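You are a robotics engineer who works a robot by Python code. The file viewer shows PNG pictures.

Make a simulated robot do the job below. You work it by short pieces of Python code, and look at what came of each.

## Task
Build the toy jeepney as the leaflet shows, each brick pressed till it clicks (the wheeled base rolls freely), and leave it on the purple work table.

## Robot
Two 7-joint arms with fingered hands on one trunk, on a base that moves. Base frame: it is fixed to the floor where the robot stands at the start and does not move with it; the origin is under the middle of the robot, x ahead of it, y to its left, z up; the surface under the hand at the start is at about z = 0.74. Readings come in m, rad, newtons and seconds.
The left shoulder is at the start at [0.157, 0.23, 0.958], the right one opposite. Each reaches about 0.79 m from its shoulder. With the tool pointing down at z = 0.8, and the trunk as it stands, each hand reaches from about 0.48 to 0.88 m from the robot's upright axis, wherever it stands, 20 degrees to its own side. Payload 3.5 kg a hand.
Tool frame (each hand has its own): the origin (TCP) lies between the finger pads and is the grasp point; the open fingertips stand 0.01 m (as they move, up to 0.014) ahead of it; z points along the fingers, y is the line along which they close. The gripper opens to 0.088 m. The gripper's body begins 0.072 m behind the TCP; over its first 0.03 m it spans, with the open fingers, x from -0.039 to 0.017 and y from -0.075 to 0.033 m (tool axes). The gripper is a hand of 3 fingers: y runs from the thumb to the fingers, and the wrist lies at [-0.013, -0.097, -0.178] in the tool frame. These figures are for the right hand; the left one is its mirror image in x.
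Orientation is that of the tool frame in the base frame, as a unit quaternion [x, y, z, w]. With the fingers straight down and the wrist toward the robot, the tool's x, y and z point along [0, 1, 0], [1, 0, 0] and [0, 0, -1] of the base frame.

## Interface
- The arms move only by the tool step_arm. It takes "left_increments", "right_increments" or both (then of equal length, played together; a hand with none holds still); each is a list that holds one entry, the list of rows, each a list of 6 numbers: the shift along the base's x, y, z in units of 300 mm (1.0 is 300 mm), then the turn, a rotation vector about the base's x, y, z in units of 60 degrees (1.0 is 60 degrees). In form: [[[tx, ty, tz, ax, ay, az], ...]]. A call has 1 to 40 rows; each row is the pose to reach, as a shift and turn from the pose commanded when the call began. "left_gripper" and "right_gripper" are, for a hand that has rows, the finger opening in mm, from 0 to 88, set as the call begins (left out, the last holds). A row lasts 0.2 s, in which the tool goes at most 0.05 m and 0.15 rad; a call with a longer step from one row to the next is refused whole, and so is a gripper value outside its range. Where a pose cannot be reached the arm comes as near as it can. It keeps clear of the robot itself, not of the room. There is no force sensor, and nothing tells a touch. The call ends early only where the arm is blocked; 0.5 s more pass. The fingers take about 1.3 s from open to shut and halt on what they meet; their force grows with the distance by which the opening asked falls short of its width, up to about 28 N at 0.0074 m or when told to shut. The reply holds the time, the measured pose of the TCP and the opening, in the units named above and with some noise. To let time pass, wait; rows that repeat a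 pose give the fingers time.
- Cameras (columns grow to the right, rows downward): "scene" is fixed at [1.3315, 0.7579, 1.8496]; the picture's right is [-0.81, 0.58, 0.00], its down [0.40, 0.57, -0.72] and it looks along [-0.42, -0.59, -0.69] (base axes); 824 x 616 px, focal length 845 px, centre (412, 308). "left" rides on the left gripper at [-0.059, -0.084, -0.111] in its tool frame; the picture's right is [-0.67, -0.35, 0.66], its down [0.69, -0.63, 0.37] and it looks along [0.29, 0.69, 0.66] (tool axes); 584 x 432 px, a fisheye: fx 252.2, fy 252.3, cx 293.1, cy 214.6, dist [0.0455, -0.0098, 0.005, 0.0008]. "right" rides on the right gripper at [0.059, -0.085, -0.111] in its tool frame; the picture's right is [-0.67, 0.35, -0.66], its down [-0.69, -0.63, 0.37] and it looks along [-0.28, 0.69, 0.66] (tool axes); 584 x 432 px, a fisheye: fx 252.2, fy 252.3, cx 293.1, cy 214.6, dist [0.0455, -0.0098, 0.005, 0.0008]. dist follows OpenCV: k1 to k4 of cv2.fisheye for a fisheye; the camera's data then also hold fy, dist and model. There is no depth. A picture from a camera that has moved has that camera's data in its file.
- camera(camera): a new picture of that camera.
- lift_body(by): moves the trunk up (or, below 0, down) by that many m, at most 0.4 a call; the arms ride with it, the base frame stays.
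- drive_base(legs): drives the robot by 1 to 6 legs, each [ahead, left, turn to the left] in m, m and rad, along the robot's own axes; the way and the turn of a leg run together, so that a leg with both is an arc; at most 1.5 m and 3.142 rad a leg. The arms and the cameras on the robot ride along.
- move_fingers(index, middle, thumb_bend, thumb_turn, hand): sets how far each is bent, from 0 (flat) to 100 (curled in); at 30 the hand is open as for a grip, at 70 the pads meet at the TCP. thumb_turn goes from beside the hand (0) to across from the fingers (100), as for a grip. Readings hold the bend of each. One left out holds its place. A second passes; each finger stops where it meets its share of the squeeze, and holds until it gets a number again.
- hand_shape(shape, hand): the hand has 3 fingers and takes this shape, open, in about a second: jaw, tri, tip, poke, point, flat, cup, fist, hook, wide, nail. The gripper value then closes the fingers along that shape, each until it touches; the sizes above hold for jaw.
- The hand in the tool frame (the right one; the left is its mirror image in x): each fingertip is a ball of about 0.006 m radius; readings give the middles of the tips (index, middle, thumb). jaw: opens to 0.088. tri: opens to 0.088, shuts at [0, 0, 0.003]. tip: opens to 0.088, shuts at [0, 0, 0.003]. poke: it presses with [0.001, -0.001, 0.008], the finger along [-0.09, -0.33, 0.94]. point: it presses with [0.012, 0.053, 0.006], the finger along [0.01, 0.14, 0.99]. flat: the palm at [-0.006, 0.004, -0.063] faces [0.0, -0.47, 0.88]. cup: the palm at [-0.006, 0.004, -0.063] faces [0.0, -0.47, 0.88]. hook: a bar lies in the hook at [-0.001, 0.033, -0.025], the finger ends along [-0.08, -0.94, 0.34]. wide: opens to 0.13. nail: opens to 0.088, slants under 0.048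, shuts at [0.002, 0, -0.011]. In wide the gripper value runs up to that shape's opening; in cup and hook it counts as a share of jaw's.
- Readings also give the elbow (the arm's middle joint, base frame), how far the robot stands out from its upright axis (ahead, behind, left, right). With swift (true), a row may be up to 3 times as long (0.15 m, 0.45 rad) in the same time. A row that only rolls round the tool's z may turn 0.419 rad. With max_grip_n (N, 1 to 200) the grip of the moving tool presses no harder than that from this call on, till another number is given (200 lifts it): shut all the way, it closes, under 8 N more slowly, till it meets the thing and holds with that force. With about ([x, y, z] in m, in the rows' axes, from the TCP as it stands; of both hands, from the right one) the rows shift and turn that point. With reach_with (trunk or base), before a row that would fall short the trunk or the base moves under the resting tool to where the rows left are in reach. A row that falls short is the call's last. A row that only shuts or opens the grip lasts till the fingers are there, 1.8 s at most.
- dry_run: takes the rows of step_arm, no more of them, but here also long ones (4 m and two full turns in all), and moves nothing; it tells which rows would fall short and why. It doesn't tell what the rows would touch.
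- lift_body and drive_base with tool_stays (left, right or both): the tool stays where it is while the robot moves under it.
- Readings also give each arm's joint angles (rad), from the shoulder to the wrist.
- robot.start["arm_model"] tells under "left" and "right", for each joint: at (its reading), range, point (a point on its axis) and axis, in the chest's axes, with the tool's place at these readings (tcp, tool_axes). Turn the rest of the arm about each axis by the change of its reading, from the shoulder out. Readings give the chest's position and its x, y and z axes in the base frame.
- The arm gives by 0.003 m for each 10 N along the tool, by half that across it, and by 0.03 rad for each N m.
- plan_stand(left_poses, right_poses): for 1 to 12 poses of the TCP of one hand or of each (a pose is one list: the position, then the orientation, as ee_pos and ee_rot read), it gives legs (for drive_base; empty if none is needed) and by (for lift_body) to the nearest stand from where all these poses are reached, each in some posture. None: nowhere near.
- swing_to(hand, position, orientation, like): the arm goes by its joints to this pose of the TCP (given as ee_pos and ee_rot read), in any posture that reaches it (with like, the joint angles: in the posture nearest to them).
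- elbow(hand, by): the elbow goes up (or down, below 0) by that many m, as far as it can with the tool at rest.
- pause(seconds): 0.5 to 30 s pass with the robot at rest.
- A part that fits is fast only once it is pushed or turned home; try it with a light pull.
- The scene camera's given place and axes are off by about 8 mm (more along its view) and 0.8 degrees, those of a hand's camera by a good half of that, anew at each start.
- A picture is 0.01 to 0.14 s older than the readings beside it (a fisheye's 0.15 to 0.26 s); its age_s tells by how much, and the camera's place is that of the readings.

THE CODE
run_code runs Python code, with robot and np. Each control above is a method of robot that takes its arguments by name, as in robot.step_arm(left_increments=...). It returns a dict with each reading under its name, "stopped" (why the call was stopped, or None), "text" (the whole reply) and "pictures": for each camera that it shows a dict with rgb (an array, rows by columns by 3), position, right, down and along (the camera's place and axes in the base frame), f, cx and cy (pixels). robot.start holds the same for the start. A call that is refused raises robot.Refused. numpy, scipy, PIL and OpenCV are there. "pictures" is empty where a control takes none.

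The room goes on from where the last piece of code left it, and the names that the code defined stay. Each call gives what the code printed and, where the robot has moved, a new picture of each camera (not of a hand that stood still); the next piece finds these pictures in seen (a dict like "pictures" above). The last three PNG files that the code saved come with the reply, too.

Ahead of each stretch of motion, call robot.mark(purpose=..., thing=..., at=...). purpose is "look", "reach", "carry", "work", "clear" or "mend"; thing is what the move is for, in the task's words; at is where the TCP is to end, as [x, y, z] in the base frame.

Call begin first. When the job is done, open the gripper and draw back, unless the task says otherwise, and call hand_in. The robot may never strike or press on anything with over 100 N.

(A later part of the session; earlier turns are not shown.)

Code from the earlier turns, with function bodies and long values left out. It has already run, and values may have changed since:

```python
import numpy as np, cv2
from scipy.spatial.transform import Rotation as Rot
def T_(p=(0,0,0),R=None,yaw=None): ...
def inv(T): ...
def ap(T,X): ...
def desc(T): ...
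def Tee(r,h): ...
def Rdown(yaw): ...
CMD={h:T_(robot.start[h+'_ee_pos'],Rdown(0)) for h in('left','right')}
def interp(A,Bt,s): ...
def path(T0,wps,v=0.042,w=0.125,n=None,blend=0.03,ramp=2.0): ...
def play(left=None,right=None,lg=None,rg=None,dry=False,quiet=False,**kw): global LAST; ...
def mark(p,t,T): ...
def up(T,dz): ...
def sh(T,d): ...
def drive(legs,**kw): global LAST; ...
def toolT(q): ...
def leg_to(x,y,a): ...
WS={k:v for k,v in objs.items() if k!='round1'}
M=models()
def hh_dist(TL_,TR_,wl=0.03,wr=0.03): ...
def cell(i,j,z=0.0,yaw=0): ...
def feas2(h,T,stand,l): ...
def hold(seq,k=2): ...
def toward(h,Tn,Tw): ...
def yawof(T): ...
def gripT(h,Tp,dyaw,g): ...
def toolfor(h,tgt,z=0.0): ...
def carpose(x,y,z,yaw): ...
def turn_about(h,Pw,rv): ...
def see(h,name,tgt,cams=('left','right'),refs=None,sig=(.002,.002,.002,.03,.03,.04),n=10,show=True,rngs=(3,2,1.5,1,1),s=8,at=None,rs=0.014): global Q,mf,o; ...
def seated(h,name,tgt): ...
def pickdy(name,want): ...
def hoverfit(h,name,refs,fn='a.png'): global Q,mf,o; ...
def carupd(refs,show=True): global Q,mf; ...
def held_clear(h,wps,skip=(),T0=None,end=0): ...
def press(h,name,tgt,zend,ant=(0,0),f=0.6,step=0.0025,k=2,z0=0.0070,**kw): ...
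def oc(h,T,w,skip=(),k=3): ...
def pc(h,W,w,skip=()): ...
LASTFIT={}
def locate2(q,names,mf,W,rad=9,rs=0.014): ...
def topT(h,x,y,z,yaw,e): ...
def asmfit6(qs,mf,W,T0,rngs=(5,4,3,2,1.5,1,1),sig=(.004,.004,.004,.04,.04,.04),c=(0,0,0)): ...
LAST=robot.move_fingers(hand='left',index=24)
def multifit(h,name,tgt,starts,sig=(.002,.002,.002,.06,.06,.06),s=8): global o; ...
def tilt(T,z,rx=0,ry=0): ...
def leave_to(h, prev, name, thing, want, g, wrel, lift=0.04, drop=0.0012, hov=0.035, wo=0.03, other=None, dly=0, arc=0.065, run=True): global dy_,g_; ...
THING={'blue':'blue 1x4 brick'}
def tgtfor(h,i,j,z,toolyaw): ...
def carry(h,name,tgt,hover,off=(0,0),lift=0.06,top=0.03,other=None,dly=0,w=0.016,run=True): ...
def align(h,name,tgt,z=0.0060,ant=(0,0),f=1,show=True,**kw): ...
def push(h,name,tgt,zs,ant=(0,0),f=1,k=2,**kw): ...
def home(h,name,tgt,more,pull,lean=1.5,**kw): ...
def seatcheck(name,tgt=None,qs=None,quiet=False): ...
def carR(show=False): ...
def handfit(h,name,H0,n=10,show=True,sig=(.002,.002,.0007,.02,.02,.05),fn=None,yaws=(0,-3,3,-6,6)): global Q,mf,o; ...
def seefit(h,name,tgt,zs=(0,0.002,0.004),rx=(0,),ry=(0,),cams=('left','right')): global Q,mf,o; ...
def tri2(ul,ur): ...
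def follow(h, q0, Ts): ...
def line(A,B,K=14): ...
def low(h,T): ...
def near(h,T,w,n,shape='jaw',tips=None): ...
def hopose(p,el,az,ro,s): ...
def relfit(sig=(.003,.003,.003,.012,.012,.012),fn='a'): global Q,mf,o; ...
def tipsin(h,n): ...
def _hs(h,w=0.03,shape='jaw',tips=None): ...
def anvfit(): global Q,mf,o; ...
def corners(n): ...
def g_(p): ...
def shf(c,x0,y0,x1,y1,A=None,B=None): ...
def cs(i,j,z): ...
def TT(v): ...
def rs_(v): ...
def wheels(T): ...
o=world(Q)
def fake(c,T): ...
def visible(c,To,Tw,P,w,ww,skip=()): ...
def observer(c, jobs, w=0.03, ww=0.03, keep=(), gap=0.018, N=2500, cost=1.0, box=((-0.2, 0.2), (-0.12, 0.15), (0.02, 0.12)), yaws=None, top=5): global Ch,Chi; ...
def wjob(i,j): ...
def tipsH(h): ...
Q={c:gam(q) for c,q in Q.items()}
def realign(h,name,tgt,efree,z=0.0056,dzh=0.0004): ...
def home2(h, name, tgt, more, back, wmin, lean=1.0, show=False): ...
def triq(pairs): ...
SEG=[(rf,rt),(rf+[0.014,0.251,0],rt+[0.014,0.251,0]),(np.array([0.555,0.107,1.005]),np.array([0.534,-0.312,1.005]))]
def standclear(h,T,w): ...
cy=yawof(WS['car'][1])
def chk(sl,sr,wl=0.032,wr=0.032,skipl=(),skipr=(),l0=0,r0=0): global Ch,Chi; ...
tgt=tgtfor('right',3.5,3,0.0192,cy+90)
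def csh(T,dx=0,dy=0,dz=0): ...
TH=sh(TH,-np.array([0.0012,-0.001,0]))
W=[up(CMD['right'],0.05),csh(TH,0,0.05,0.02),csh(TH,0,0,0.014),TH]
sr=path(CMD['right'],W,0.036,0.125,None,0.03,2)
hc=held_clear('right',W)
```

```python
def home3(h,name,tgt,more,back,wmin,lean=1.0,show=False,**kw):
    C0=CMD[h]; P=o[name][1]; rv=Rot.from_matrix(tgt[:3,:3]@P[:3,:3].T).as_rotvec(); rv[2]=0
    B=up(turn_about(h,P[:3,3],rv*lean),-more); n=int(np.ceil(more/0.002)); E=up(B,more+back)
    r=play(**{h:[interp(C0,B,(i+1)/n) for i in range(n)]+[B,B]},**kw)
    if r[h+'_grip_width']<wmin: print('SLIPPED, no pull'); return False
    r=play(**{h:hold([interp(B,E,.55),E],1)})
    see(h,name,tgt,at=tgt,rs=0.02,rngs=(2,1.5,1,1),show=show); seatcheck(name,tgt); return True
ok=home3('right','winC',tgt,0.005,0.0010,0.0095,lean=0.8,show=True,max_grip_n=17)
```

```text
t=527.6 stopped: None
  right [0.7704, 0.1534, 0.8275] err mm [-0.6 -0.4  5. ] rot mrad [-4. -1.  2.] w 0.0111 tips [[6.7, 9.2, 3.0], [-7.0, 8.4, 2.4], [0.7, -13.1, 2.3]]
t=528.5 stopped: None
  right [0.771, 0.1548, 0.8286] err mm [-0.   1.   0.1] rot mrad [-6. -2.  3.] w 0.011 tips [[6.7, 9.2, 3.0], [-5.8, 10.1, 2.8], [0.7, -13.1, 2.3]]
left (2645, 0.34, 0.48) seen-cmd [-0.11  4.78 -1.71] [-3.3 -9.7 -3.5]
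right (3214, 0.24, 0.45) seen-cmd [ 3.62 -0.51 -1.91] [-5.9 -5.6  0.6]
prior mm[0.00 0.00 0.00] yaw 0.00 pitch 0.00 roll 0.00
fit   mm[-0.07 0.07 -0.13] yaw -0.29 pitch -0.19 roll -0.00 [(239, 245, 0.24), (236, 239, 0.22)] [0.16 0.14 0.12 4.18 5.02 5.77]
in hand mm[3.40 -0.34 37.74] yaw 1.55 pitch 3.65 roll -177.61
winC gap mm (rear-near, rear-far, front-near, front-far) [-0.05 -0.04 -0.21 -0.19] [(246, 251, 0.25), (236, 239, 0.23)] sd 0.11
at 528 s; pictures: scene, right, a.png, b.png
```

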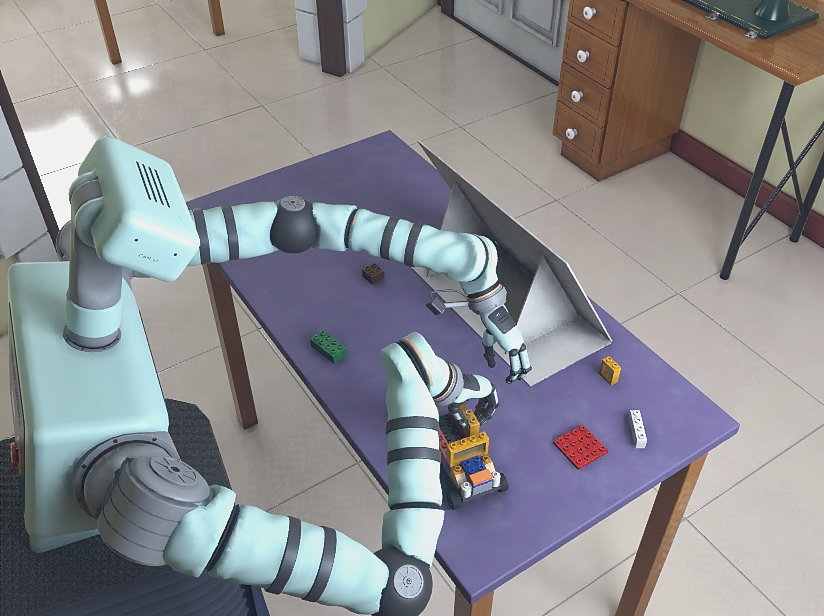

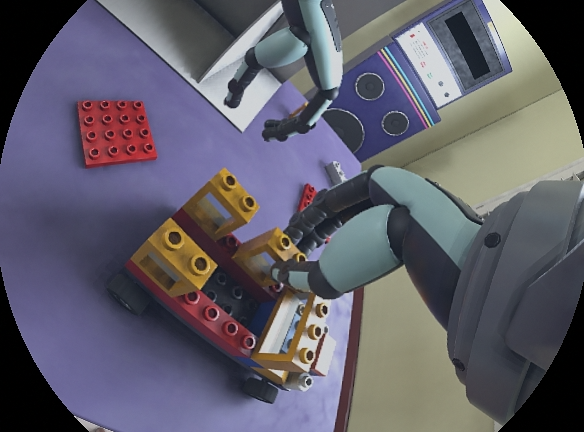

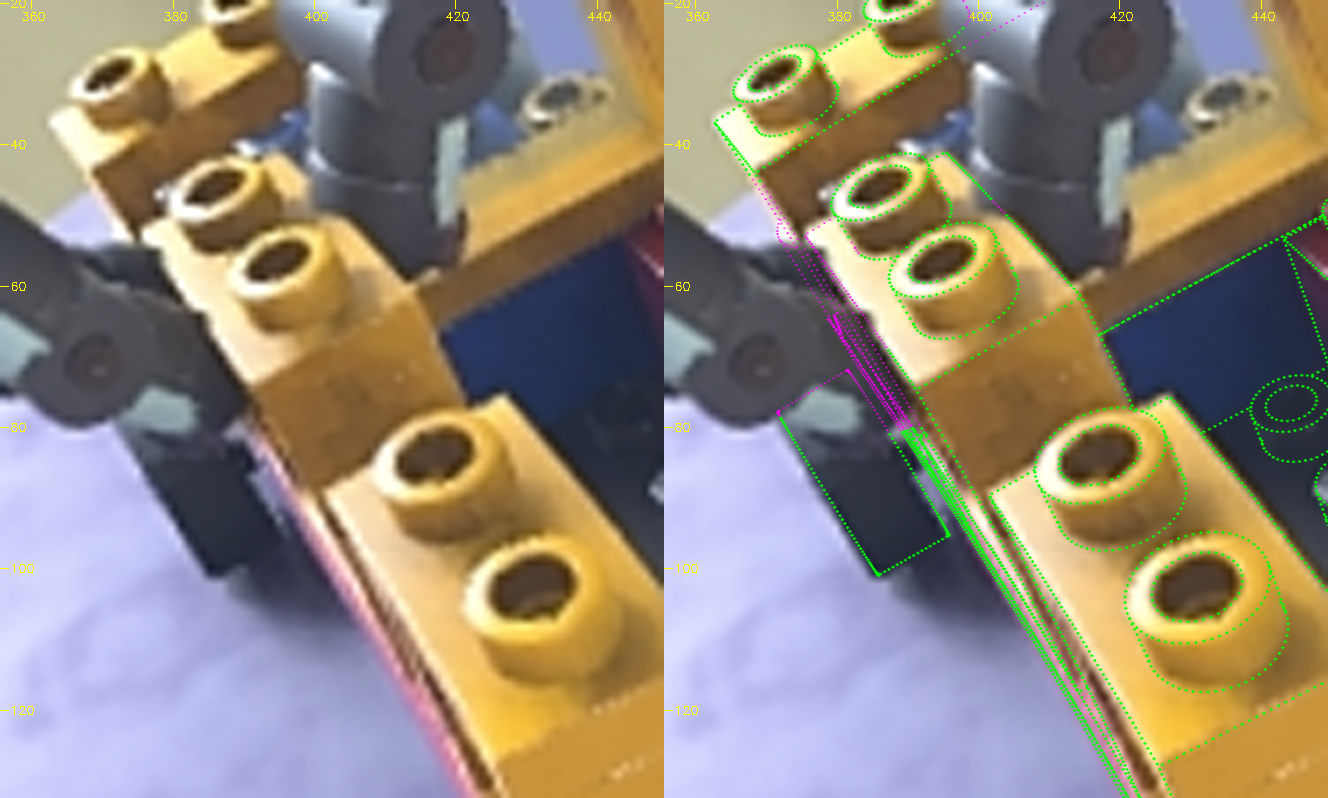

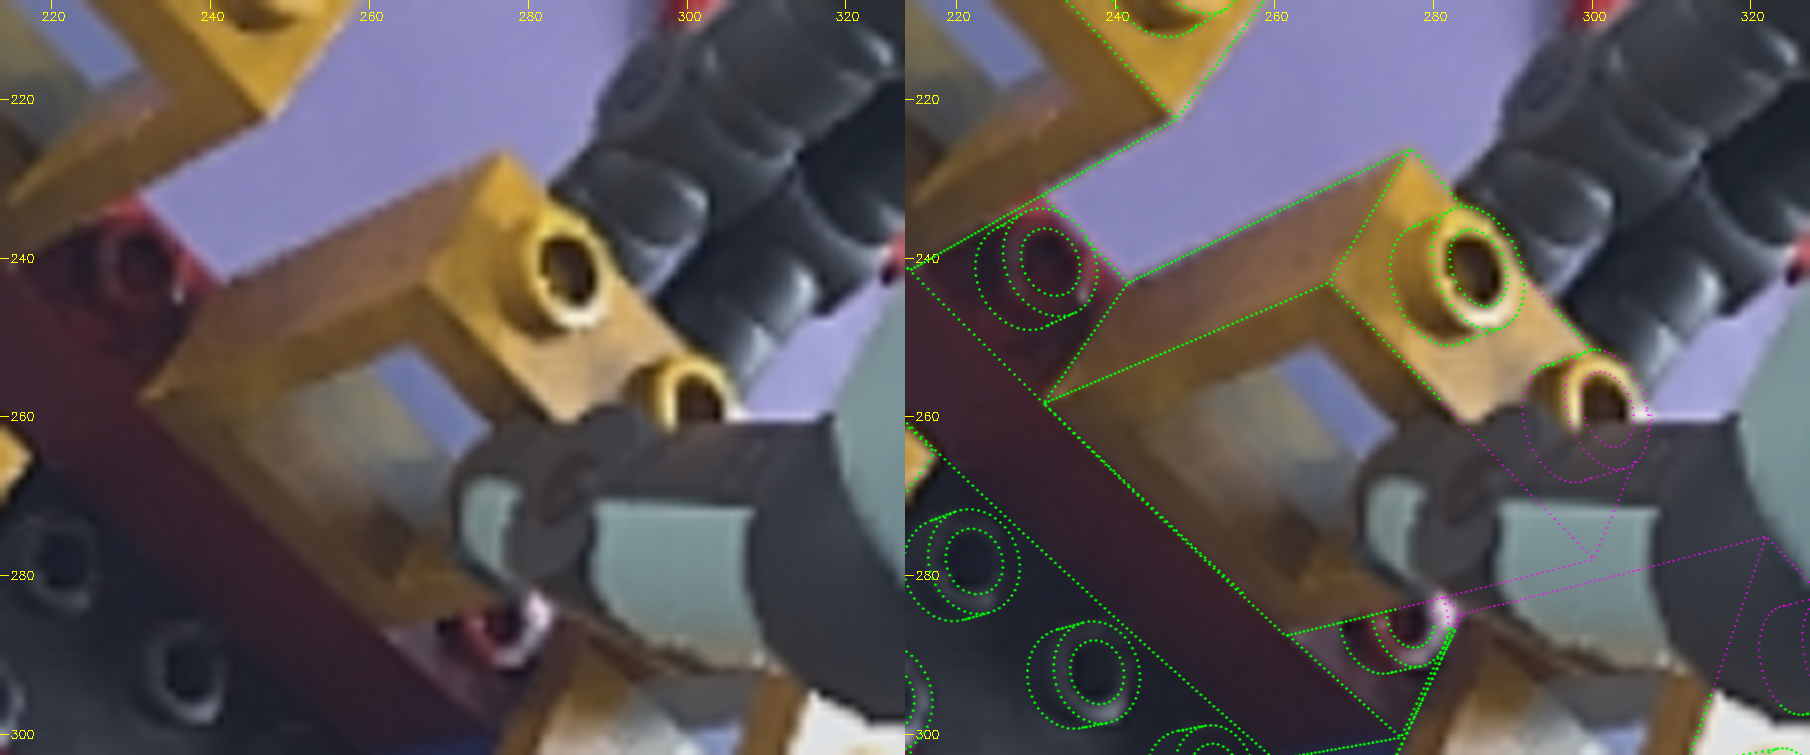

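```python
seated('right','winC',tgt)
for k,v in LAST.items():
    if k not in('pictures','text'): print(k,v)
dyD=pickdy('winD',176); TgD=gripT('right',WS['winD'][1],dyD,(0,0,0.0396))
TpD=wjob(3.5,0)[0]
TgW=gripT('right',WS['white'][1],pickdy('white',144),(0,0,0.0173))
TgRB=gripT('right',WS['roofB'][1],pickdy('roofB',176),(0,0,0.012))
TgRA=gripT('left',WS['roofA'][1],pickdy('roofA',141),(0,0,0.012))
for st in[(1.316,-0.102,166.8),(1.28,-0.094,166.8),(1.25,-0.087,166.8),(1.22,-0.08,166.8)]:
  for l in(0.07,0.02,-0.03,-0.08):
    print(st,l); print('   D ',feas2('right',TgD,st,l)); print('   pD',feas2('right',TpD,st,l))
```

```text
stopped None
clock 528.5
left_ee_pos [0.656, 0.0894, 0.8115]
left_ee_rot [-0.087, 0.996, -0.001, 0.003]
left_grip_width 0.0295
left_shape tri
left_bend [56.0, 55.0, 58.0, 100.0]
left_fingertips [[-0.0067, 0.0212, 0.0033], [0.0078, 0.0228, 0.0041], [-0.0006, -0.0227, 0.0025]]
left_joint angles [1.758, 0.412, -1.299, 0.749, 2.178, -1.093, -0.302]
left_elbow [0.8591, -0.2224, 1.0183]
right_ee_pos [0.771, 0.1548, 0.8286]
right_ee_rot [-0.63, 0.776, 0.036, 0.01]
right_grip_width 0.011
right_shape tri
right_bend [67.0, 67.0, 63.0, 100.0]
right_fingertips [[0.0067, 0.0092, 0.003], [-0.0058, 0.0101, 0.0028], [0.0007, -0.0131, 0.0023]]
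right_joint angles [1.166, 0.721, -0.661, 1.937, 1.251, -2.096, 1.686]
right_elbow [1.0512, 0.3369, 0.9008]
right joints allow a turn about the tool's z of [0.524, -2.618]
trunk travel left (down, up) [-0.12, 0.334]
robot x, y, heading [1.3156, -0.102, 2.91]
stands out [0.722, 0.263, 0.305, 0.438]
chest position [1.2572, -0.0843, 1.0343]
chest axes [[-0.9323, 0.2133, -0.2919], [-0.2233, -0.9748, 0.0006], [-0.2844, 0.0658, 0.9564]]
(1.316, -0.102, 166.8) 0.07
   D   +  none                                           -  none                                          
   pD  +  0.35 [ 2.1  1.1 -1.9  2.1 -2.5  1.2 -1.7] z1.15 -  0.41 [ 1.0  0.7 -0.5  2.1  1.4 -2.3  1.8] z0.86
(1.316, -0.102, 166.8) 0.02
   D   +  none                                           -  none                                          
   pD  +  0.28 [ 2.4  1.2 -1.9  2.2 -2.4  1.4 -1.8] z1.11 -  0.30 [ 1.3  0.9 -0.6  2.2  1.8 -2.5  2.1] z0.87
(1.316, -0.102, 166.8) -0.03
   D   +  none                                           -  none                                          
   pD  +  0.24 [ 2.0  1.2 -1.0  2.3 -2.6  2.0 -2.4] z0.96 -  0.25 [ 1.6  1.0 -0.6  2.3  2.1 -2.6  2.4] z0.88
(1.316, -0.102, 166.8) -0.08
   D   +  none                                           -  none                                          
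   pD  +  0.25 [ 2.2  1.2 -0.9  2.3 -2.5  2.2 -2.5] z0.93 -  0.26 [ 2.0  1.1 -0.7  2.3  2.4 -2.6  2.5] z0.88
(1.28, -0.094, 166.8) 0.07
   D   +  none                                           -  none                                          
   pD  +  0.25 [ 2.1  1.1 -1.9  2.3 -2.6  1.3 -1.6] z1.15 -  0.27 [ 1.0  0.7 -0.6  2.2  1.5 -2.4  2.0] z0.86
(1.28, -0.094, 166.8) 0.02
   D   +  none                                           -  none                                          
   pD  +  0.15 [ 2.7  1.1 -2.2  2.4 -2.3  1.2 -1.6] z1.17 -  0.17 [ 1.3  0.9 -0.6  2.3  1.9 -2.6  2.4] z0.87
(1.28, -0.094, 166.8) -0.03
   D   +  none                                           -  none                                          
   pD  +  0.12 [ 1.9  1.2 -0.9  2.4 -2.7  2.3 -2.4] z0.94 -  0.12 [ 1.7  1.0 -0.6  2.4  2.3 -2.7  2.6] z0.89
(1.28, -0.094, 166.8) -0.08
   D   +  none                                           -  0.61 [ 2.3  0.6 -1.5  0.6  1.9 -1.3  0.8] z0.92
   pD  +  0.14 [ 2.1  1.2 -0.7  2.4 -2.7  2.6 -2.6] z0.90 -  0.15 [ 2.0  1.1 -0.7  2.4  2.6 -2.7  2.7] z0.89
(1.25, -0.087, 166.8) 0.07
   D   +  none                                           -  none                                          
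   pD  +  0.14 [ 2.4  1.0 -2.2  2.4 -2.6  1.2 -1.4] z1.19 -  0.16 [ 1.0  0.8 -0.6  2.4  1.6 -2.5  2.2] z0.87
(1.25, -0.087, 166.8) 0.02
   D   +  0.14 [ 1.8  0.1  0.3  0.3  2.7  1.3  2.9] z0.94 -  0.32 [ 2.0  0.4 -1.5  0.4  1.9 -1.0  0.6] z0.97
   pD  +  0.04 [ 1.7  1.2 -1.0  2.5 -2.8  2.1 -2.2] z0.98 -  0.06 [ 1.3  0.9 -0.6  2.5  2.1 -2.8  2.6] z0.87
(1.25, -0.087, 166.8) -0.03
   D   +  0.17 [ 2.2  0.6 -1.8  0.8 -1.7  1.0 -2.8] z0.97 -  0.77 [ 2.2  0.6 -1.6  0.8  1.8 -1.1  0.9] z0.96
   pD  +  none                                           -  none                                          
(1.25, -0.087, 166.8) -0.08
   D   +  0.20 [ 2.5  0.7 -1.8  1.0 -1.8  1.1 -2.8] z0.96 -  0.86 [ 2.1  0.7 -0.9  1.0  1.5 -1.6  1.1] z0.87
   pD  +  0.06 [ 2.2  1.2 -0.7  2.5 -2.6  2.6 -2.5] z0.92 -  0.06 [ 2.1  1.1 -0.7  2.5  2.7 -2.7  2.9] z0.91
(1.22, -0.08, 166.8) 0.07
   D   +  0.05 [ 1.7  0.1  0.3  0.2  2.8  1.0  3.0] z0.99 -  0.18 [ 1.8  0.2 -1.6  0.2  1.9 -0.9  0.5] z1.00
   pD  +  0.05 [ 2.6  0.8 -2.5  2.5 -2.6  1.0 -1.0] z1.25 -  0.05 [ 1.0  0.7 -0.6  2.5  1.7 -2.7  2.4] z0.86
(1.22, -0.08, 166.8) 0.02
   D   +  0.30 [ 2.1  0.6 -1.8  0.9 -1.8  0.9 -2.7] z1.01 -  0.82 [ 2.0  0.6 -1.6  0.9  1.7 -1.0  1.0] z0.99
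   pD  +  none                                           -  none                                          
(1.22, -0.08, 166.8) -0.03
   D   +  0.36 [ 2.3  0.7 -1.8  1.1 -1.9  1.0 -2.6] z0.99 -  1.04 [ 1.9  0.7 -1.0  1.1  1.4 -1.5  1.1] z0.90
   pD  +  none                                           -  none                                          
(1.22, -0.08, 166.8) -0.08
   D   +  0.36 [ 2.5  0.8 -1.9  1.2 -1.8  1.1 -2.6] z0.98 -  0.90 [ 2.1  0.7 -0.9  1.2  1.5 -1.7  1.2] z0.86
   pD  +  none                                           -  none
at 528 s; pictures: none, as the robot has not moved
```

```python
def mg(h,T,st,l):
    s=feas2(h,T,st,l); s=s[s.index(' - '):]; return s.strip()
jobs=[('right','D',TgD),('right','white',TgW),('right','roofB',TgRB),('right','pD',TpD),
 ('right','pRB90',T_(cell(5.5,1.5,0.0576+0.012)[:3,3],Rdown(cy+90))),('right','pRB180',T_(cell(5.5,1.5,0.0576+0.012)[:3,3],Rdown(cy+180))),
 ('right','pW',T_(cell(6,1.5,0.064+0.0173)[:3,3],Rdown(cy+180))),('left','obs',CMD['left']),('left','roofA',TgRA),('left','pRA',T_(cell(1.5,1.5,0.0576+0.012)[:3,3],Rdown(cy+90)))]
for st,l in[((1.21,-0.102,166.8),0.07),((1.235,-0.102,166.8),0.02),((1.265,-0.102,166.8),-0.045),((1.265,-0.102,166.8),0.15),((1.32,-0.102,166.8),0.02),((1.32,-0.102,166.8),0.07)]:
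    print(st,l)
    for h,n,T in jobs: print('   %-7s'%n,mg(h,T,st,l))
print(robot.start['stands out'])
```

```text
(1.21, -0.102, 166.8) 0.07
   D       -  0.51 [ 1.8  0.4 -1.6  0.5  1.8 -0.9  0.7] z1.01
   white   -  0.86 [ 1.7  0.7 -1.6  0.9  1.4 -1.1  1.5] z1.01
   roofB   -  0.95 [ 1.0  0.7 -0.4  1.6  1.1 -1.5  0.9] z0.86
   pD      -  none
   pRB90   -  0.07 [ 0.9  0.9 -0.4  2.4  1.6 -2.4  2.0] z0.87
   pRB180  -  0.50 [ 0.9  0.9 -0.2  2.0  2.2 -1.9 -0.0] z0.89
   pW      -  0.50 [ 0.8  0.8 -0.1  2.0  2.3 -2.2  0.1] z0.86
   obs     -  1.03 [ 1.7  0.6 -1.4  1.4  1.8 -0.9  0.3] z1.02
   roofA   -  0.52 [ 1.1  0.6 -0.9  2.0  1.1 -1.7  1.4] z0.86
   pRA     -  0.50 [ 2.3  0.3 -1.8  1.8  1.7 -1.5  2.5] z1.16
(1.235, -0.102, 166.8) 0.02
   D       -  0.64 [ 2.0  0.5 -1.6  0.7  1.8 -1.0  0.8] z0.99
   white   -  0.96 [ 1.8  0.8 -1.5  1.0  1.5 -1.3  1.6] z0.97
   roofB   -  0.88 [ 1.3  0.9 -0.6  1.6  1.3 -1.5  1.1] z0.87
   pD      -  none
   pRB90   -  0.07 [ 1.2  1.0 -0.4  2.4  2.0 -2.6  2.3] z0.87
   pRB180  -  0.47 [ 1.1  1.1 -0.3  2.0  2.4 -1.8  0.0] z0.89
   pW      -  0.42 [ 1.1  1.2 -0.3  2.0  2.4 -1.8  0.0] z0.90
   obs     -  1.04 [ 1.7  0.6 -1.0  1.5  1.8 -1.3  0.4] z0.94
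   roofA   -  0.44 [ 1.4  0.8 -1.0  2.1  1.3 -1.8  1.6] z0.87
   pRA     -  0.51 [ 2.3  0.4 -1.5  1.8  1.8 -1.8  2.5] z1.08
(1.265, -0.102, 166.8) -0.045
   D       -  0.66 [ 2.2  0.6 -1.6  0.7  1.9 -1.2  0.8] z0.94
   white   -  1.00 [ 1.9  0.8 -1.0  1.0  1.4 -1.7  1.5] z0.88
   roofB   -  0.84 [ 1.6  1.1 -0.8  1.7  1.5 -1.6  1.2] z0.86
   pD      -  0.07 [ 1.8  1.1 -0.6  2.4  2.5 -2.7  2.7] z0.89
   pRB90   -  0.14 [ 1.6  1.1 -0.4  2.4  2.4 -2.7  2.5] z0.87
   pRB180  -  0.26 [ 1.5  1.3 -0.5  2.0  2.6 -1.8  0.1] z0.88
   pW      -  0.22 [ 1.5  1.3 -0.4  2.0  2.6 -1.9  0.2] z0.87
   obs     -  0.99 [ 1.9  0.6 -0.7  1.5  1.9 -1.7  0.5] z0.86
   roofA   -  0.39 [ 1.8  0.9 -1.0  2.1  1.6 -1.8  1.7] z0.87
   pRA     -  0.50 [ 2.5  0.5 -1.3  1.8  2.0 -2.1  2.5] z1.02
(1.265, -0.102, 166.8) 0.15
   D       -  none
   white   -  none
   roofB   -  0.56 [ 1.4  0.5 -1.8  0.6  1.9 -0.5  0.4] z1.06
   pD      -  0.49 [ 0.6  0.4 -0.5  2.0  0.9 -2.0  1.4] z0.88
   pRB90   -  0.54 [ 0.5  0.3 -0.2  2.0  0.8 -2.0  1.1] z0.86
   pRB180  -  0.90 [ 0.8  0.6 -0.3  1.5  2.0 -1.9 -0.4] z0.94
   pW      -  0.86 [ 0.8  0.6 -0.3  1.5  2.0 -2.0 -0.4] z0.95
   obs     -  0.41 [ 1.5  0.2 -1.4  0.4  2.3 -0.9 -0.6] z1.06
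   roofA   -  0.98 [ 1.3  0.6 -1.5  1.4  1.0 -0.9  1.3] z1.04
   pRA     -  0.63 [ 1.7  0.2 -1.6  1.4  1.3 -1.5  2.2] z1.11
(1.32, -0.102, 166.8) 0.02
   D       -  none
   white   -  none
   roofB   -  1.12 [ 1.6  0.8 -1.0  1.2  1.4 -1.2  0.9] z0.92
   pD      -  0.32 [ 1.3  0.8 -0.6  2.2  1.7 -2.5  2.1] z0.87
   pRB90   -  0.39 [ 1.3  0.9 -0.5  2.1  1.7 -2.3  1.9] z0.88
   pRB180  -  0.52 [ 1.3  0.9 -0.3  1.7  2.3 -2.1  0.0] z0.87
   pW      -  0.48 [ 1.3  0.9 -0.3  1.7  2.4 -2.1  0.0] z0.88
   obs     -  0.92 [ 1.8  0.5 -1.0  1.0  1.9 -1.3 -0.0] z0.95
   roofA   -  0.73 [ 1.4  0.7 -0.9  1.8  1.3 -1.6  1.2] z0.87
   pRA     -  0.79 [ 2.1  0.5 -1.4  1.6  1.7 -1.9  2.2] z1.03
(1.32, -0.102, 166.8) 0.07
   D       -  none
   white   -  none
   roofB   -  0.81 [ 1.7  0.7 -1.6  0.8  1.7 -0.8  0.7] z1.01
   pD      -  0.43 [ 1.0  0.7 -0.5  2.1  1.4 -2.3  1.8] z0.86
   pRB90   -  0.50 [ 1.0  0.7 -0.4  2.0  1.4 -2.2  1.7] z0.87
   pRB180  -  0.70 [ 1.1  0.7 -0.3  1.5  2.2 -2.1 -0.1] z0.89
   pW      -  0.66 [ 1.1  0.7 -0.2  1.5  2.2 -2.2 -0.1] z0.89
   obs     -  0.66 [ 1.7  0.4 -1.2  0.7  2.1 -1.1 -0.3] z1.01
   roofA   -  0.92 [ 1.2  0.5 -0.8  1.6  1.1 -1.5  1.0] z0.87
   pRA     -  0.81 [ 2.0  0.4 -1.6  1.5  1.6 -1.6  2.1] z1.08
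[0.588, 0.247, 0.475, 0.566]
at 528 s; pictures: none, as the robot has not moved
```

```python
print(SEG)
for z in(0,0.02,0.035,0.06):
    T=up(TgD,z); print(z,oc('right',T,0.031,('winD',)),standclear('right',T,0.031),round(hh_dist(CMD['left'],T,0.03,0.031)*1000))
for dx,dy in((0.03,0),(0.06,0),(0.1,0),(0.03,0.03),(0.06,0.04),(0.1,0.04),(0.15,0.04),(0.2,0.03)):
    T=sh(up(TgD,0.035),[dx,dy,0]); print(dx,dy,oc('right',T,0.031,('winD',)),standclear('right',T,0.031),round(hh_dist(CMD['left'],T,0.03,0.031)*1000))
```

```text
[(array([ 0.57086696, -0.2303504 ,  0.74183247]), array([ 0.5100204 , -0.23058539,  0.94467096])), (array([0.58486696, 0.0206496 , 0.74183247]), array([0.5240204 , 0.02041461, 0.94467096])), (array([0.555, 0.107, 1.005]), array([ 0.534, -0.312,  1.005]))]
0 [(23, 'leaflet'), (81, 'white'), (100, 'roofB')] [309, 60, 30] 41
0.02 [(19, 'leaflet'), (86, 'white'), (107, 'roofB')] [310, 61, 21] 44
0.035 [(17, 'leaflet'), (92, 'white'), (114, 'roofB')] [311, 63, 17] 48
0.06 [(9, 'leaflet'), (107, 'white'), (129, 'roofB')] [312, 66, 16] 57
0.03 0 [(29, 'leaflet'), (85, 'white'), (94, 'roofB')] [316, 78, 28] 22
0.06 0 [(46, 'leaflet'), (80, 'roofB'), (82, 'white')] [323, 98, 48] 0
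0.1 0 [(67, 'leaflet'), (74, 'roofB'), (92, 'white')] [337, 129, 80] -7
0.03 0.03 [(50, 'leaflet'), (63, 'white'), (82, 'roofB')] [345, 103, 54] 31
0.06 0.04 [(53, 'white'), (63, 'roofB'), (78, 'leaflet')] [362, 127, 78] 20
0.1 0.04 [(57, 'roofB'), (68, 'white'), (98, 'leaflet')] [374, 153, 104] 17
0.15 0.04 [(55, 'roofB'), (90, 'winA'), (91, 'winC')] [393, 178, 143] 44
0.2 0.03 [(56, 'roofB'), (63, 'scr'), (64, 'winC')] [409, 182, 162] 53
at 528 s; pictures: none, as the robot has not moved
```

```python
keepD=[sh(up(TgD,0.035),[dx,dy,0]) for dx,dy in((0,0),(0.03,0.025),(0.06,0.04),(0.1,0.04),(0.15,0.04),(0.2,0.03))]
Tw,Tp,mn=wjob(3.5,0); e=M[mn]['dim']; P=ap(Tp,[[x*e[0]/2,y*e[1]/2,z*e[2]] for x in(-1,0,1) for y in(-1,1) for z in(0,0.5,1)]); print(visible('left',CMD['left'],Tw,P,0.03,0.02)[0].reshape(6,3).astype(int))
res=observer('left',[wjob(3.5,0)],keep=keepD,gap=0.03,cost=0.6,top=8,box=((-0.2,0.0),(-0.14,0.14),(0.02,0.12)),N=2500)
```

```text
[[0 0 0]
 [1 1 1]
 [0 1 0]
 [1 1 0]
 [1 1 0]
 [1 0 0]]
0.260 sd 0.248 gap 36 [-1.2500e-01  1.0900e-01  3.1000e-02  7.7971e+01] [ 1.7  0.3 -1.1  0.4  2.4 -1.5 -0.8]
0.264 sd 0.255 gap 30 [-9.8000e-02  8.8000e-02  2.2000e-02  9.2852e+01] [ 1.7  0.5 -1.3  0.9  2.2 -1.1 -0.3]
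0.287 sd 0.277 gap 59 [-1.4100e-01  8.9000e-02  2.4000e-02  9.5099e+01] [ 1.7  0.6 -1.3  1.1  2.1 -1.  -0.3]
0.288 sd 0.273 gap 41 [-1.5100e-01  1.2700e-01  6.7000e-02  8.1191e+01] [ 1.8  0.3 -1.1  0.3  2.4 -1.5 -0.8]
0.291 sd 0.280 gap 52 [-1.4500e-01  9.6000e-02  4.4000e-02  9.0075e+01] [ 1.7  0.6 -1.3  1.   2.2 -1.2 -0.4]
0.291 sd 0.283 gap 51 [-1.5400e-01  1.2200e-01  4.8000e-02  9.8934e+01] [ 1.7  0.6 -1.3  0.9  2.2 -1.1 -0.3]
0.294 sd 0.281 gap 66 [-1.4300e-01  7.5000e-02  2.2000e-02  9.1228e+01] [ 1.7  0.6 -1.3  1.1  2.2 -1.1 -0.3]
0.302 sd 0.286 gap 55 [-1.8600e-01  1.3500e-01  6.5000e-02  9.1841e+01] [ 1.7  0.5 -1.2  0.7  2.3 -1.3 -0.6]
at 528 s; pictures: none, as the robot has not moved
```

```python
OL=carpose(-0.138,0.095,0.03,94)
R0=up(CMD['right'],-0.001); P1=sh(up(TgD,0.04),[0.105+0.04,0.035,0])
sr=[R0]*3+path(R0,[up(R0,0.035),up(interp(R0,P1,0.55),0.03),P1],0.04,0.125,None,0.03,2)
sl=[CMD['left']]+path(CMD['left'],[OL],0.012,0.03,None,0.03,2)
sl,sr=chk(sl,sr,skipr=('winC',),r0=0)
print([oc('right',T,0.031,(),1)[0] for T in sr])
r=play(left=sl,right=sr,dry=True)
```

```text
rows 10 hand gap 58 at 9
left obj ((43, 'roofA'), 6) stand 57 ik err [0.] margin 0.68 [ 1.7  0.6 -1.3  1.   2.2 -1.1 -0.3] elbow z 1.01
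right obj ((23, 'scr'), 0) stand 133 ik err [0.] margin 0.59 [ 1.4  0.5 -0.6  1.   1.1 -1.4  0.8] elbow z 0.9
[(5, 'winC'), (5, 'winC'), (5, 'winC'), (6, 'winC'), (18, 'winC'), (27, 'winC'), (58, 'winC'), (78, 'roofB'), (65, 'roofB'), (61, 'roofB')]
every row is in reach
left fingertips at the last pose, as now bent (base frame): [[0.681, 0.073, 0.797], [0.666, 0.073, 0.796], [0.677, 0.03, 0.797]]
right fingertips at the last pose, as now bent (base frame): [[0.608, 0.199, 0.815], [0.609, 0.213, 0.815], [0.631, 0.203, 0.816]]
at 528 s; pictures: scene
```

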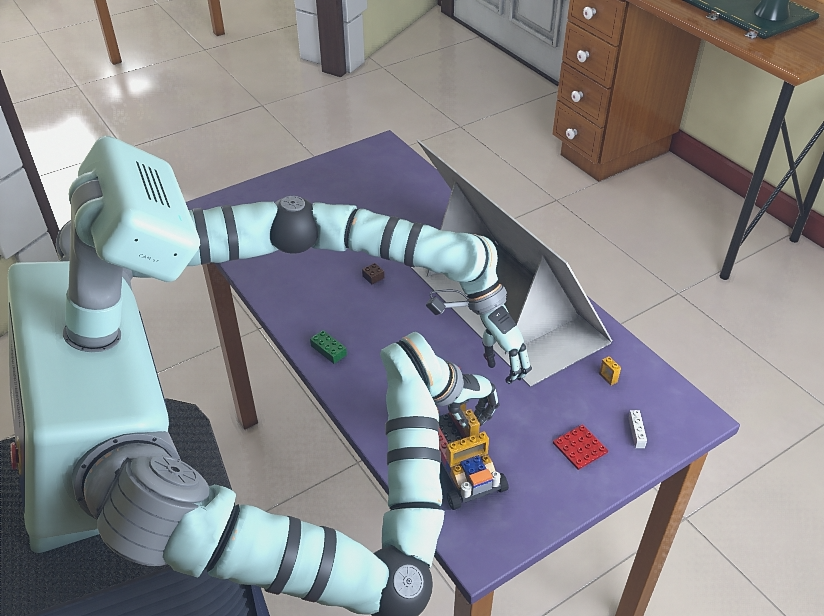

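```python
cl=[(oc('right',sh(P1,[-d,0,0]),0.031,(),1)[0],round(hh_dist(OL,sh(P1,[-d,0,0]),0.03,0.031)*1000)) for d in np.linspace(0,0.115,6)]; print(cl)
assert min(c[0][0] for c in cl)>30 and min(c[1] for c in cl)>25
mark('reach',THING['winD'],TgD)
r=play(left=sl,right=sr,rg=31)
assert not r['stopped']
r=drive([leg_to(1.208,-0.102,166.8)],tool_stays='left'); print(r['text'])
```

```text
[((61, 'roofB'), 58), ((61, 'roofB'), 52), ((63, 'roofB'), 51), ((54, 'winD'), 55), ((39, 'winD'), 64), ((32, 'winD'), 77)]
t=531.4 stopped: None
  left [0.6751, 0.0511, 0.8006] err mm [-1.1  1.2  0.9] rot mrad [-4. -4.  2.] w 0.0295 tips [[-6.7, 21.2, 3.3], [7.8, 22.8, 4.1], [-0.6, -22.7, 2.5]]
  right [0.6176, 0.2037, 0.8177] err mm [-0.8 -1.5 -0.4] rot mrad [-1. -1. -5.] w 0.0323 tips [[7.5, 20.9, 3.3], [-6.7, 22.5, 3.5], [0.0, -22.1, 2.3]]
base [1.2081, -0.1018, 2.918]
t=534.2 stopped: None
  left [0.6764, 0.0508, 0.8001] err mm [0.2 0.9 0.4] rot mrad [-0.  0. -2.] w 0.0295 tips [[-6.7, 21.2, 3.3], [7.8, 22.8, 4.1], [-0.6, -22.7, 2.5]]
  right [0.5102, 0.2035, 0.819] err mm [1.8 3.7 0.9] rot mrad [ -1.  -1. -10.] w 0.0323 tips [[7.5, 20.9, 3.3], [-6.7, 22.5, 3.5], [0.0, -22.1, 2.3]]
clock: 534.2
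left_ee_pos: [0.6764, 0.0508, 0.8001]
left_ee_rot: [-0.034, 0.999, 0.0, 0.0]
left_grip_width: 0.0295
left_shape: tri
left_bend: [56.0, 55.0, 58.0, 100.0]
left_fingertips: [[-0.0067, 0.0212, 0.0033], [0.0078, 0.0228, 0.0041], [-0.0006, -0.0227, 0.0025]]
left_joint angles: [1.756, 0.763, -1.464, 1.613, 1.85, -0.84, 0.138]
left_elbow: [0.7374, -0.3218, 1.0429]
right_ee_pos: [0.5102, 0.2035, 0.819]
right_ee_rot: [-0.679, 0.734, -0.001, 0.0]
right_grip_width: 0.0323
right_shape: tri
right_bend: [56.0, 56.0, 55.0, 100.0]
right_fingertips: [[0.0075, 0.0209, 0.0033], [-0.0067, 0.0225, 0.0035], [0.0, -0.0221, 0.0023]]
right_joint angles: [1.415, 0.545, -0.597, 1.047, 1.127, -1.466, 0.852]
right_elbow: [0.8865, 0.2793, 0.9435]
trunk travel left (down, up): [-0.121, 0.334]
robot x, y, heading: [1.2081, -0.1018, 2.918]
stands out: [0.804, 0.256, 0.387, 0.375]
chest position: [1.1505, -0.0863, 1.0331]
chest axes: [[-0.9322, 0.2118, -0.2936], [-0.2217, -0.9751, 0.0004], [-0.2862, 0.0655, 0.9559]]
at 534 s; pictures: scene, right, left
```

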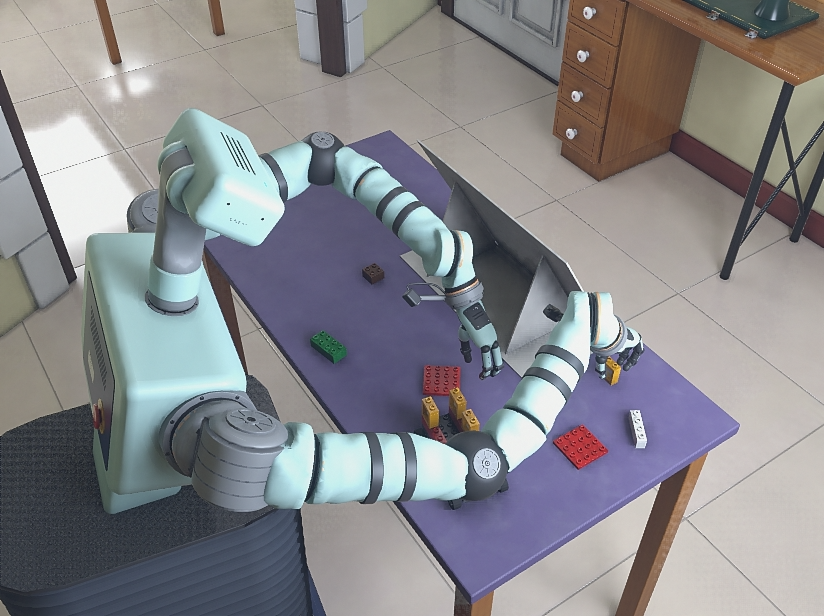

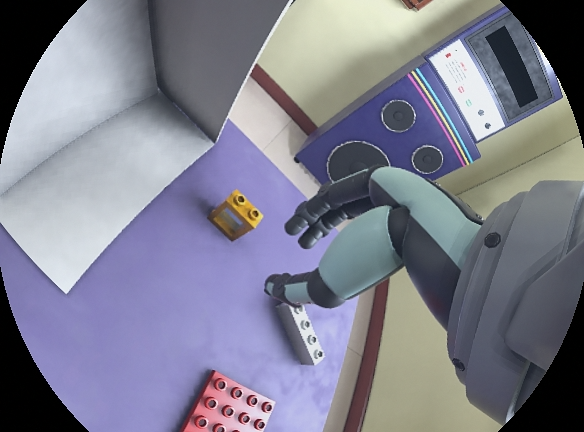

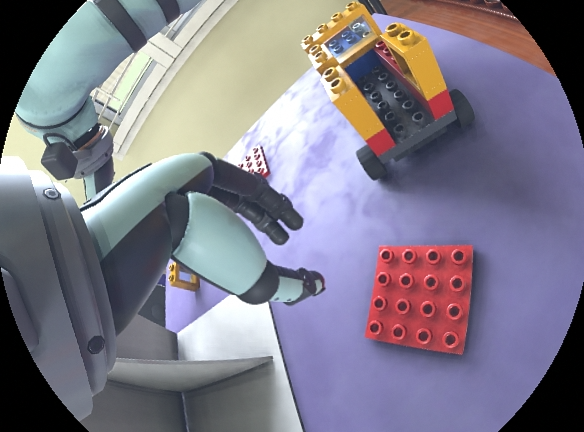

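```python
CMD['right']=Tee(LAST,'right'); CMD['right'][:3,:3]=Rdown(yawof(CMD['right'])-90); LASTFIT.clear()
hoverfit('right','winD',['roofB','white'])
TgD=gripT('right',WS['winD'][1],dyD,(0,0,0.0398)); Tc=toward('right',toolT(Q['right']),TgD); Tc[:3,:3]=TgD[:3,:3]
sr=path(CMD['right'],[up(Tc,0.028),Tc],0.025,0.1,None,0.01,2); chk([CMD['left']],sr,skipr=('winD',))
r=play(right=sr,dry=True)
```

```text
right (1213, 0.26, 0.42) seen-cmd [ 0.39 -4.24 -0.93] [ 3.8 -3.   2.7]
winD moved mm[0.02 -0.09 0.00] yaw -0.28 pitch 0.00 roll 0.00 [(262, 276, 0.29)] [ 0.11  0.13  0.    0.    0.   12.16]
rows 5 hand gap 72 at 0
left obj ((43, 'roofA'), 0) stand 70 ik err [0.] margin 0.93 [ 1.7  0.8 -1.5  1.6  1.9 -0.8  0.1] elbow z 1.04
right obj ((23, 'leaflet'), 2) stand 23 ik err [0.] margin 0.51 [ 1.6  0.3 -0.7  0.5  1.  -1.2  0.6] elbow z 0.95
every row is in reach
at 534 s; pictures: scene, a.png
```

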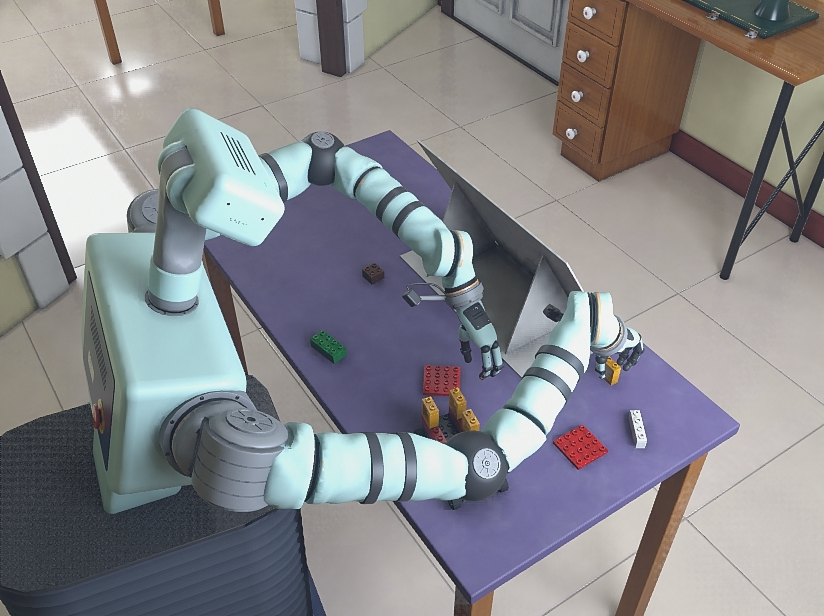

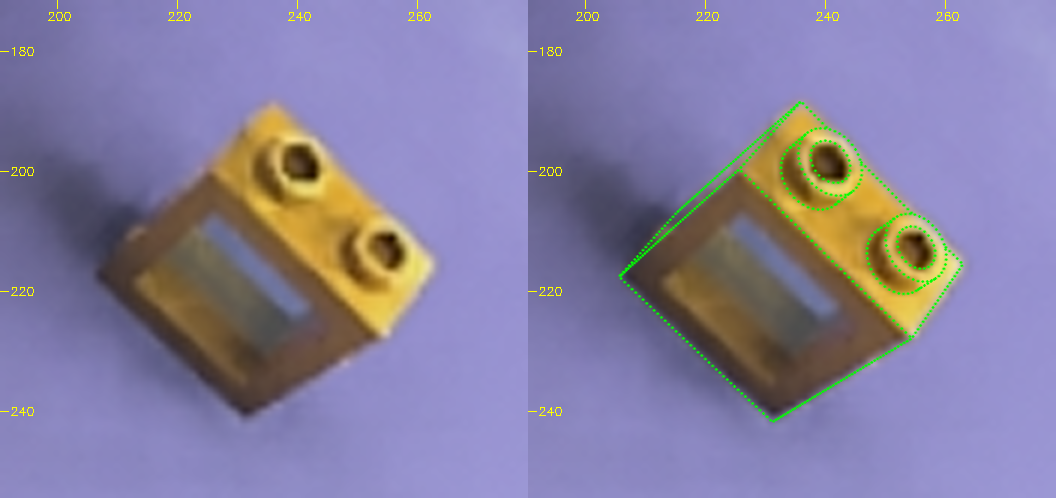

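```python
r=play(right=hold(sr,1))
hoverfit('right','winD',['roofB','white'])
TgD=gripT('right',WS['winD'][1],dyD,(0,0,0.0396)); print(desc(inv(TgD)@toolT(Q['right'])),tipsin('right','winD'))
```

```text
t=536.3 stopped: None
  right [0.4725, 0.1734, 0.7793] err mm [-0.5 -1.   0. ] rot mrad [-1. -1.  6.] w 0.0323 tips [[7.5, 20.9, 3.3], [-6.7, 22.5, 3.5], [0.0, -22.1, 2.3]]
right (593, 0.26, 0.42) seen-cmd [-0.09 -4.92 -0.61] [-0.6 -5.5  8.8]
winD moved mm[0.00 0.00 0.00] yaw -0.26 pitch 0.00 roll 0.00 [(232, 235, 0.21)] [ 0.1   0.13  0.    0.    0.   11.29]
mm[0.71 0.43 -0.53] yaw -0.76 pitch 0.01 roll 0.32 [[  8.5 -19.   36.7]
 [ -5.7 -20.8  36.5]
 [  0.4  23.9  37.9]]
at 536 s; pictures: scene, right, a.png
```

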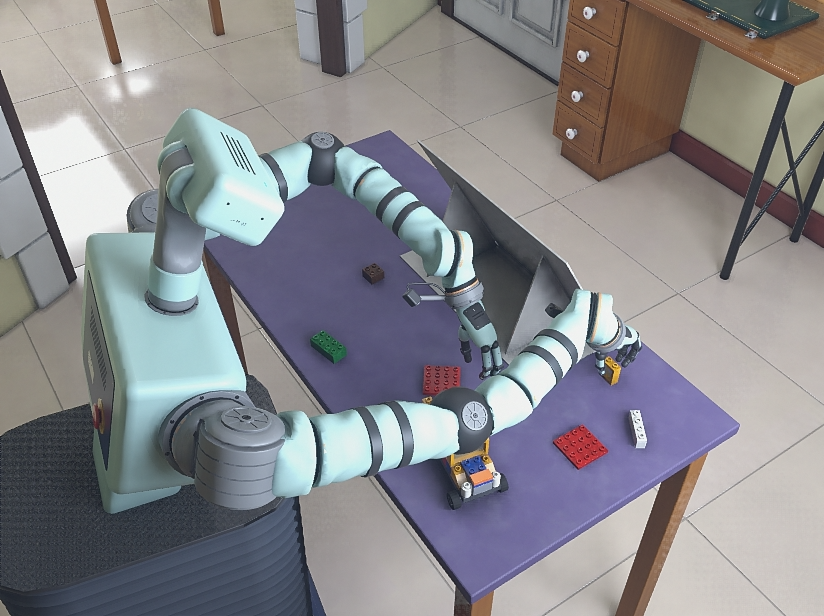

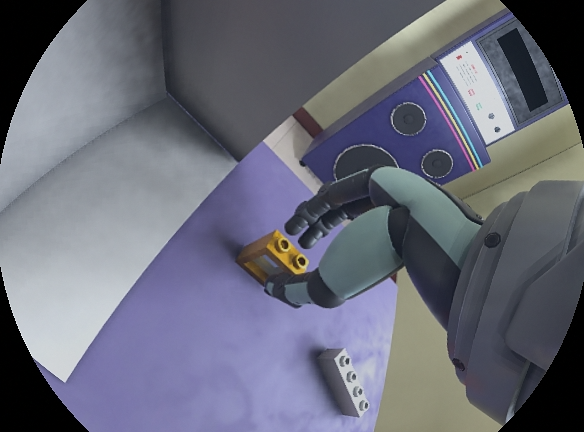

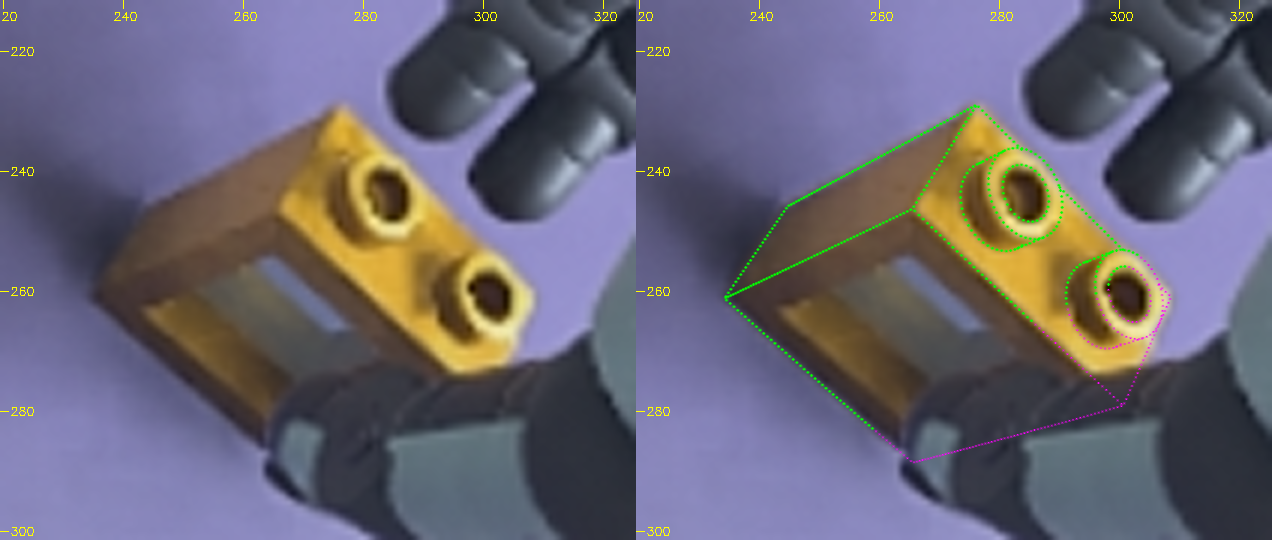

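```python
Tc=toward('right',toolT(Q['right']),up(TgD,0.0003)); Tc[:3,:3]=CMD['right'][:3,:3]
r=play(right=[Tc]*4,rg=6,max_grip_n=12)
handfit('right','winD',inv(up(TgD,0.0003))@WS['winD'][1]); print(tipsH('right'))
carupd({'left':['roofA']},show=False)
tgt=tgtfor('right',3.5,0,0.0192,cy+90); TH=toolfor('right',tgt,0.011)
for x in(1.26,1.27,1.28,1.29):
    print(x,mg('right',TH,(x,-0.102,167.2),0.07),'|',mg('right',up(TH,0.045),(x,-0.102,167.2),0.07),'|',mg('right',TgW,(x,-0.102,167.2),0.07),'|',mg('right',TgW,(x,-0.102,167.2),0.03))
```

```text
t=537.8 stopped: None
  right [0.4747, 0.1733, 0.7796] err mm [ 1.3 -1.7  0.6] rot mrad [-0. -3.  4.] w 0.0136 tips [[7.3, 12.4, 3.2], [-7.7, 11.1, 3.3], [-0.4, -12.3, 1.9]]
right winD in hand mm[0.51 2.99 40.01] yaw 1.62 pitch 0.08 roll 179.87 0.46 [(223, 232, 0.17)] [ 0.27  0.37  0.56  7.12  5.95 11.22]
[[ 7.1 -9.3 36.8]
 [-7.9 -8.4 36.7]
 [-1.3 15.2 38.1]]
left (1447, 0.29, 0.49) seen-cmd [-1.14  0.93 -0.71]
car moved mm[-1.86 1.89 0.00] yaw -0.10 pitch 0.00 roll 0.00 [0.06 0.06 0.98]
mm[797.96 161.19 769.66] yaw 76.71 pitch 0.00 roll 0.00
1.26 -  0.18 [ 1.0  0.8 -0.5  2.3  1.6 -2.5  2.1] z0.88 | -  0.18 [ 1.1  0.8 -0.5  2.3  1.9 -2.7  2.3] z0.91 | -  none | -  0.64 [ 1.9  0.6 -1.6  0.7  1.6 -1.2  1.4] z0.98
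1.27 -  0.22 [ 1.0  0.8 -0.5  2.3  1.6 -2.5  2.0] z0.87 | -  0.22 [ 1.2  0.8 -0.5  2.3  1.8 -2.5  2.2] z0.92 | -  none | -  0.48 [ 1.9  0.5 -1.6  0.5  1.6 -1.1  1.3] z0.97
1.28 -  0.26 [ 1.0  0.7 -0.5  2.3  1.5 -2.5  2.0] z0.87 | -  0.26 [ 1.2  0.8 -0.5  2.3  1.8 -2.5  2.1] z0.91 | -  none | -  none
1.29 -  0.30 [ 1.0  0.7 -0.5  2.2  1.5 -2.4  1.9] z0.86 | -  0.30 [ 1.2  0.8 -0.5  2.2  1.7 -2.5  2.1] z0.91 | -  none | -  none
at 538 s; pictures: scene, right, c.png
```

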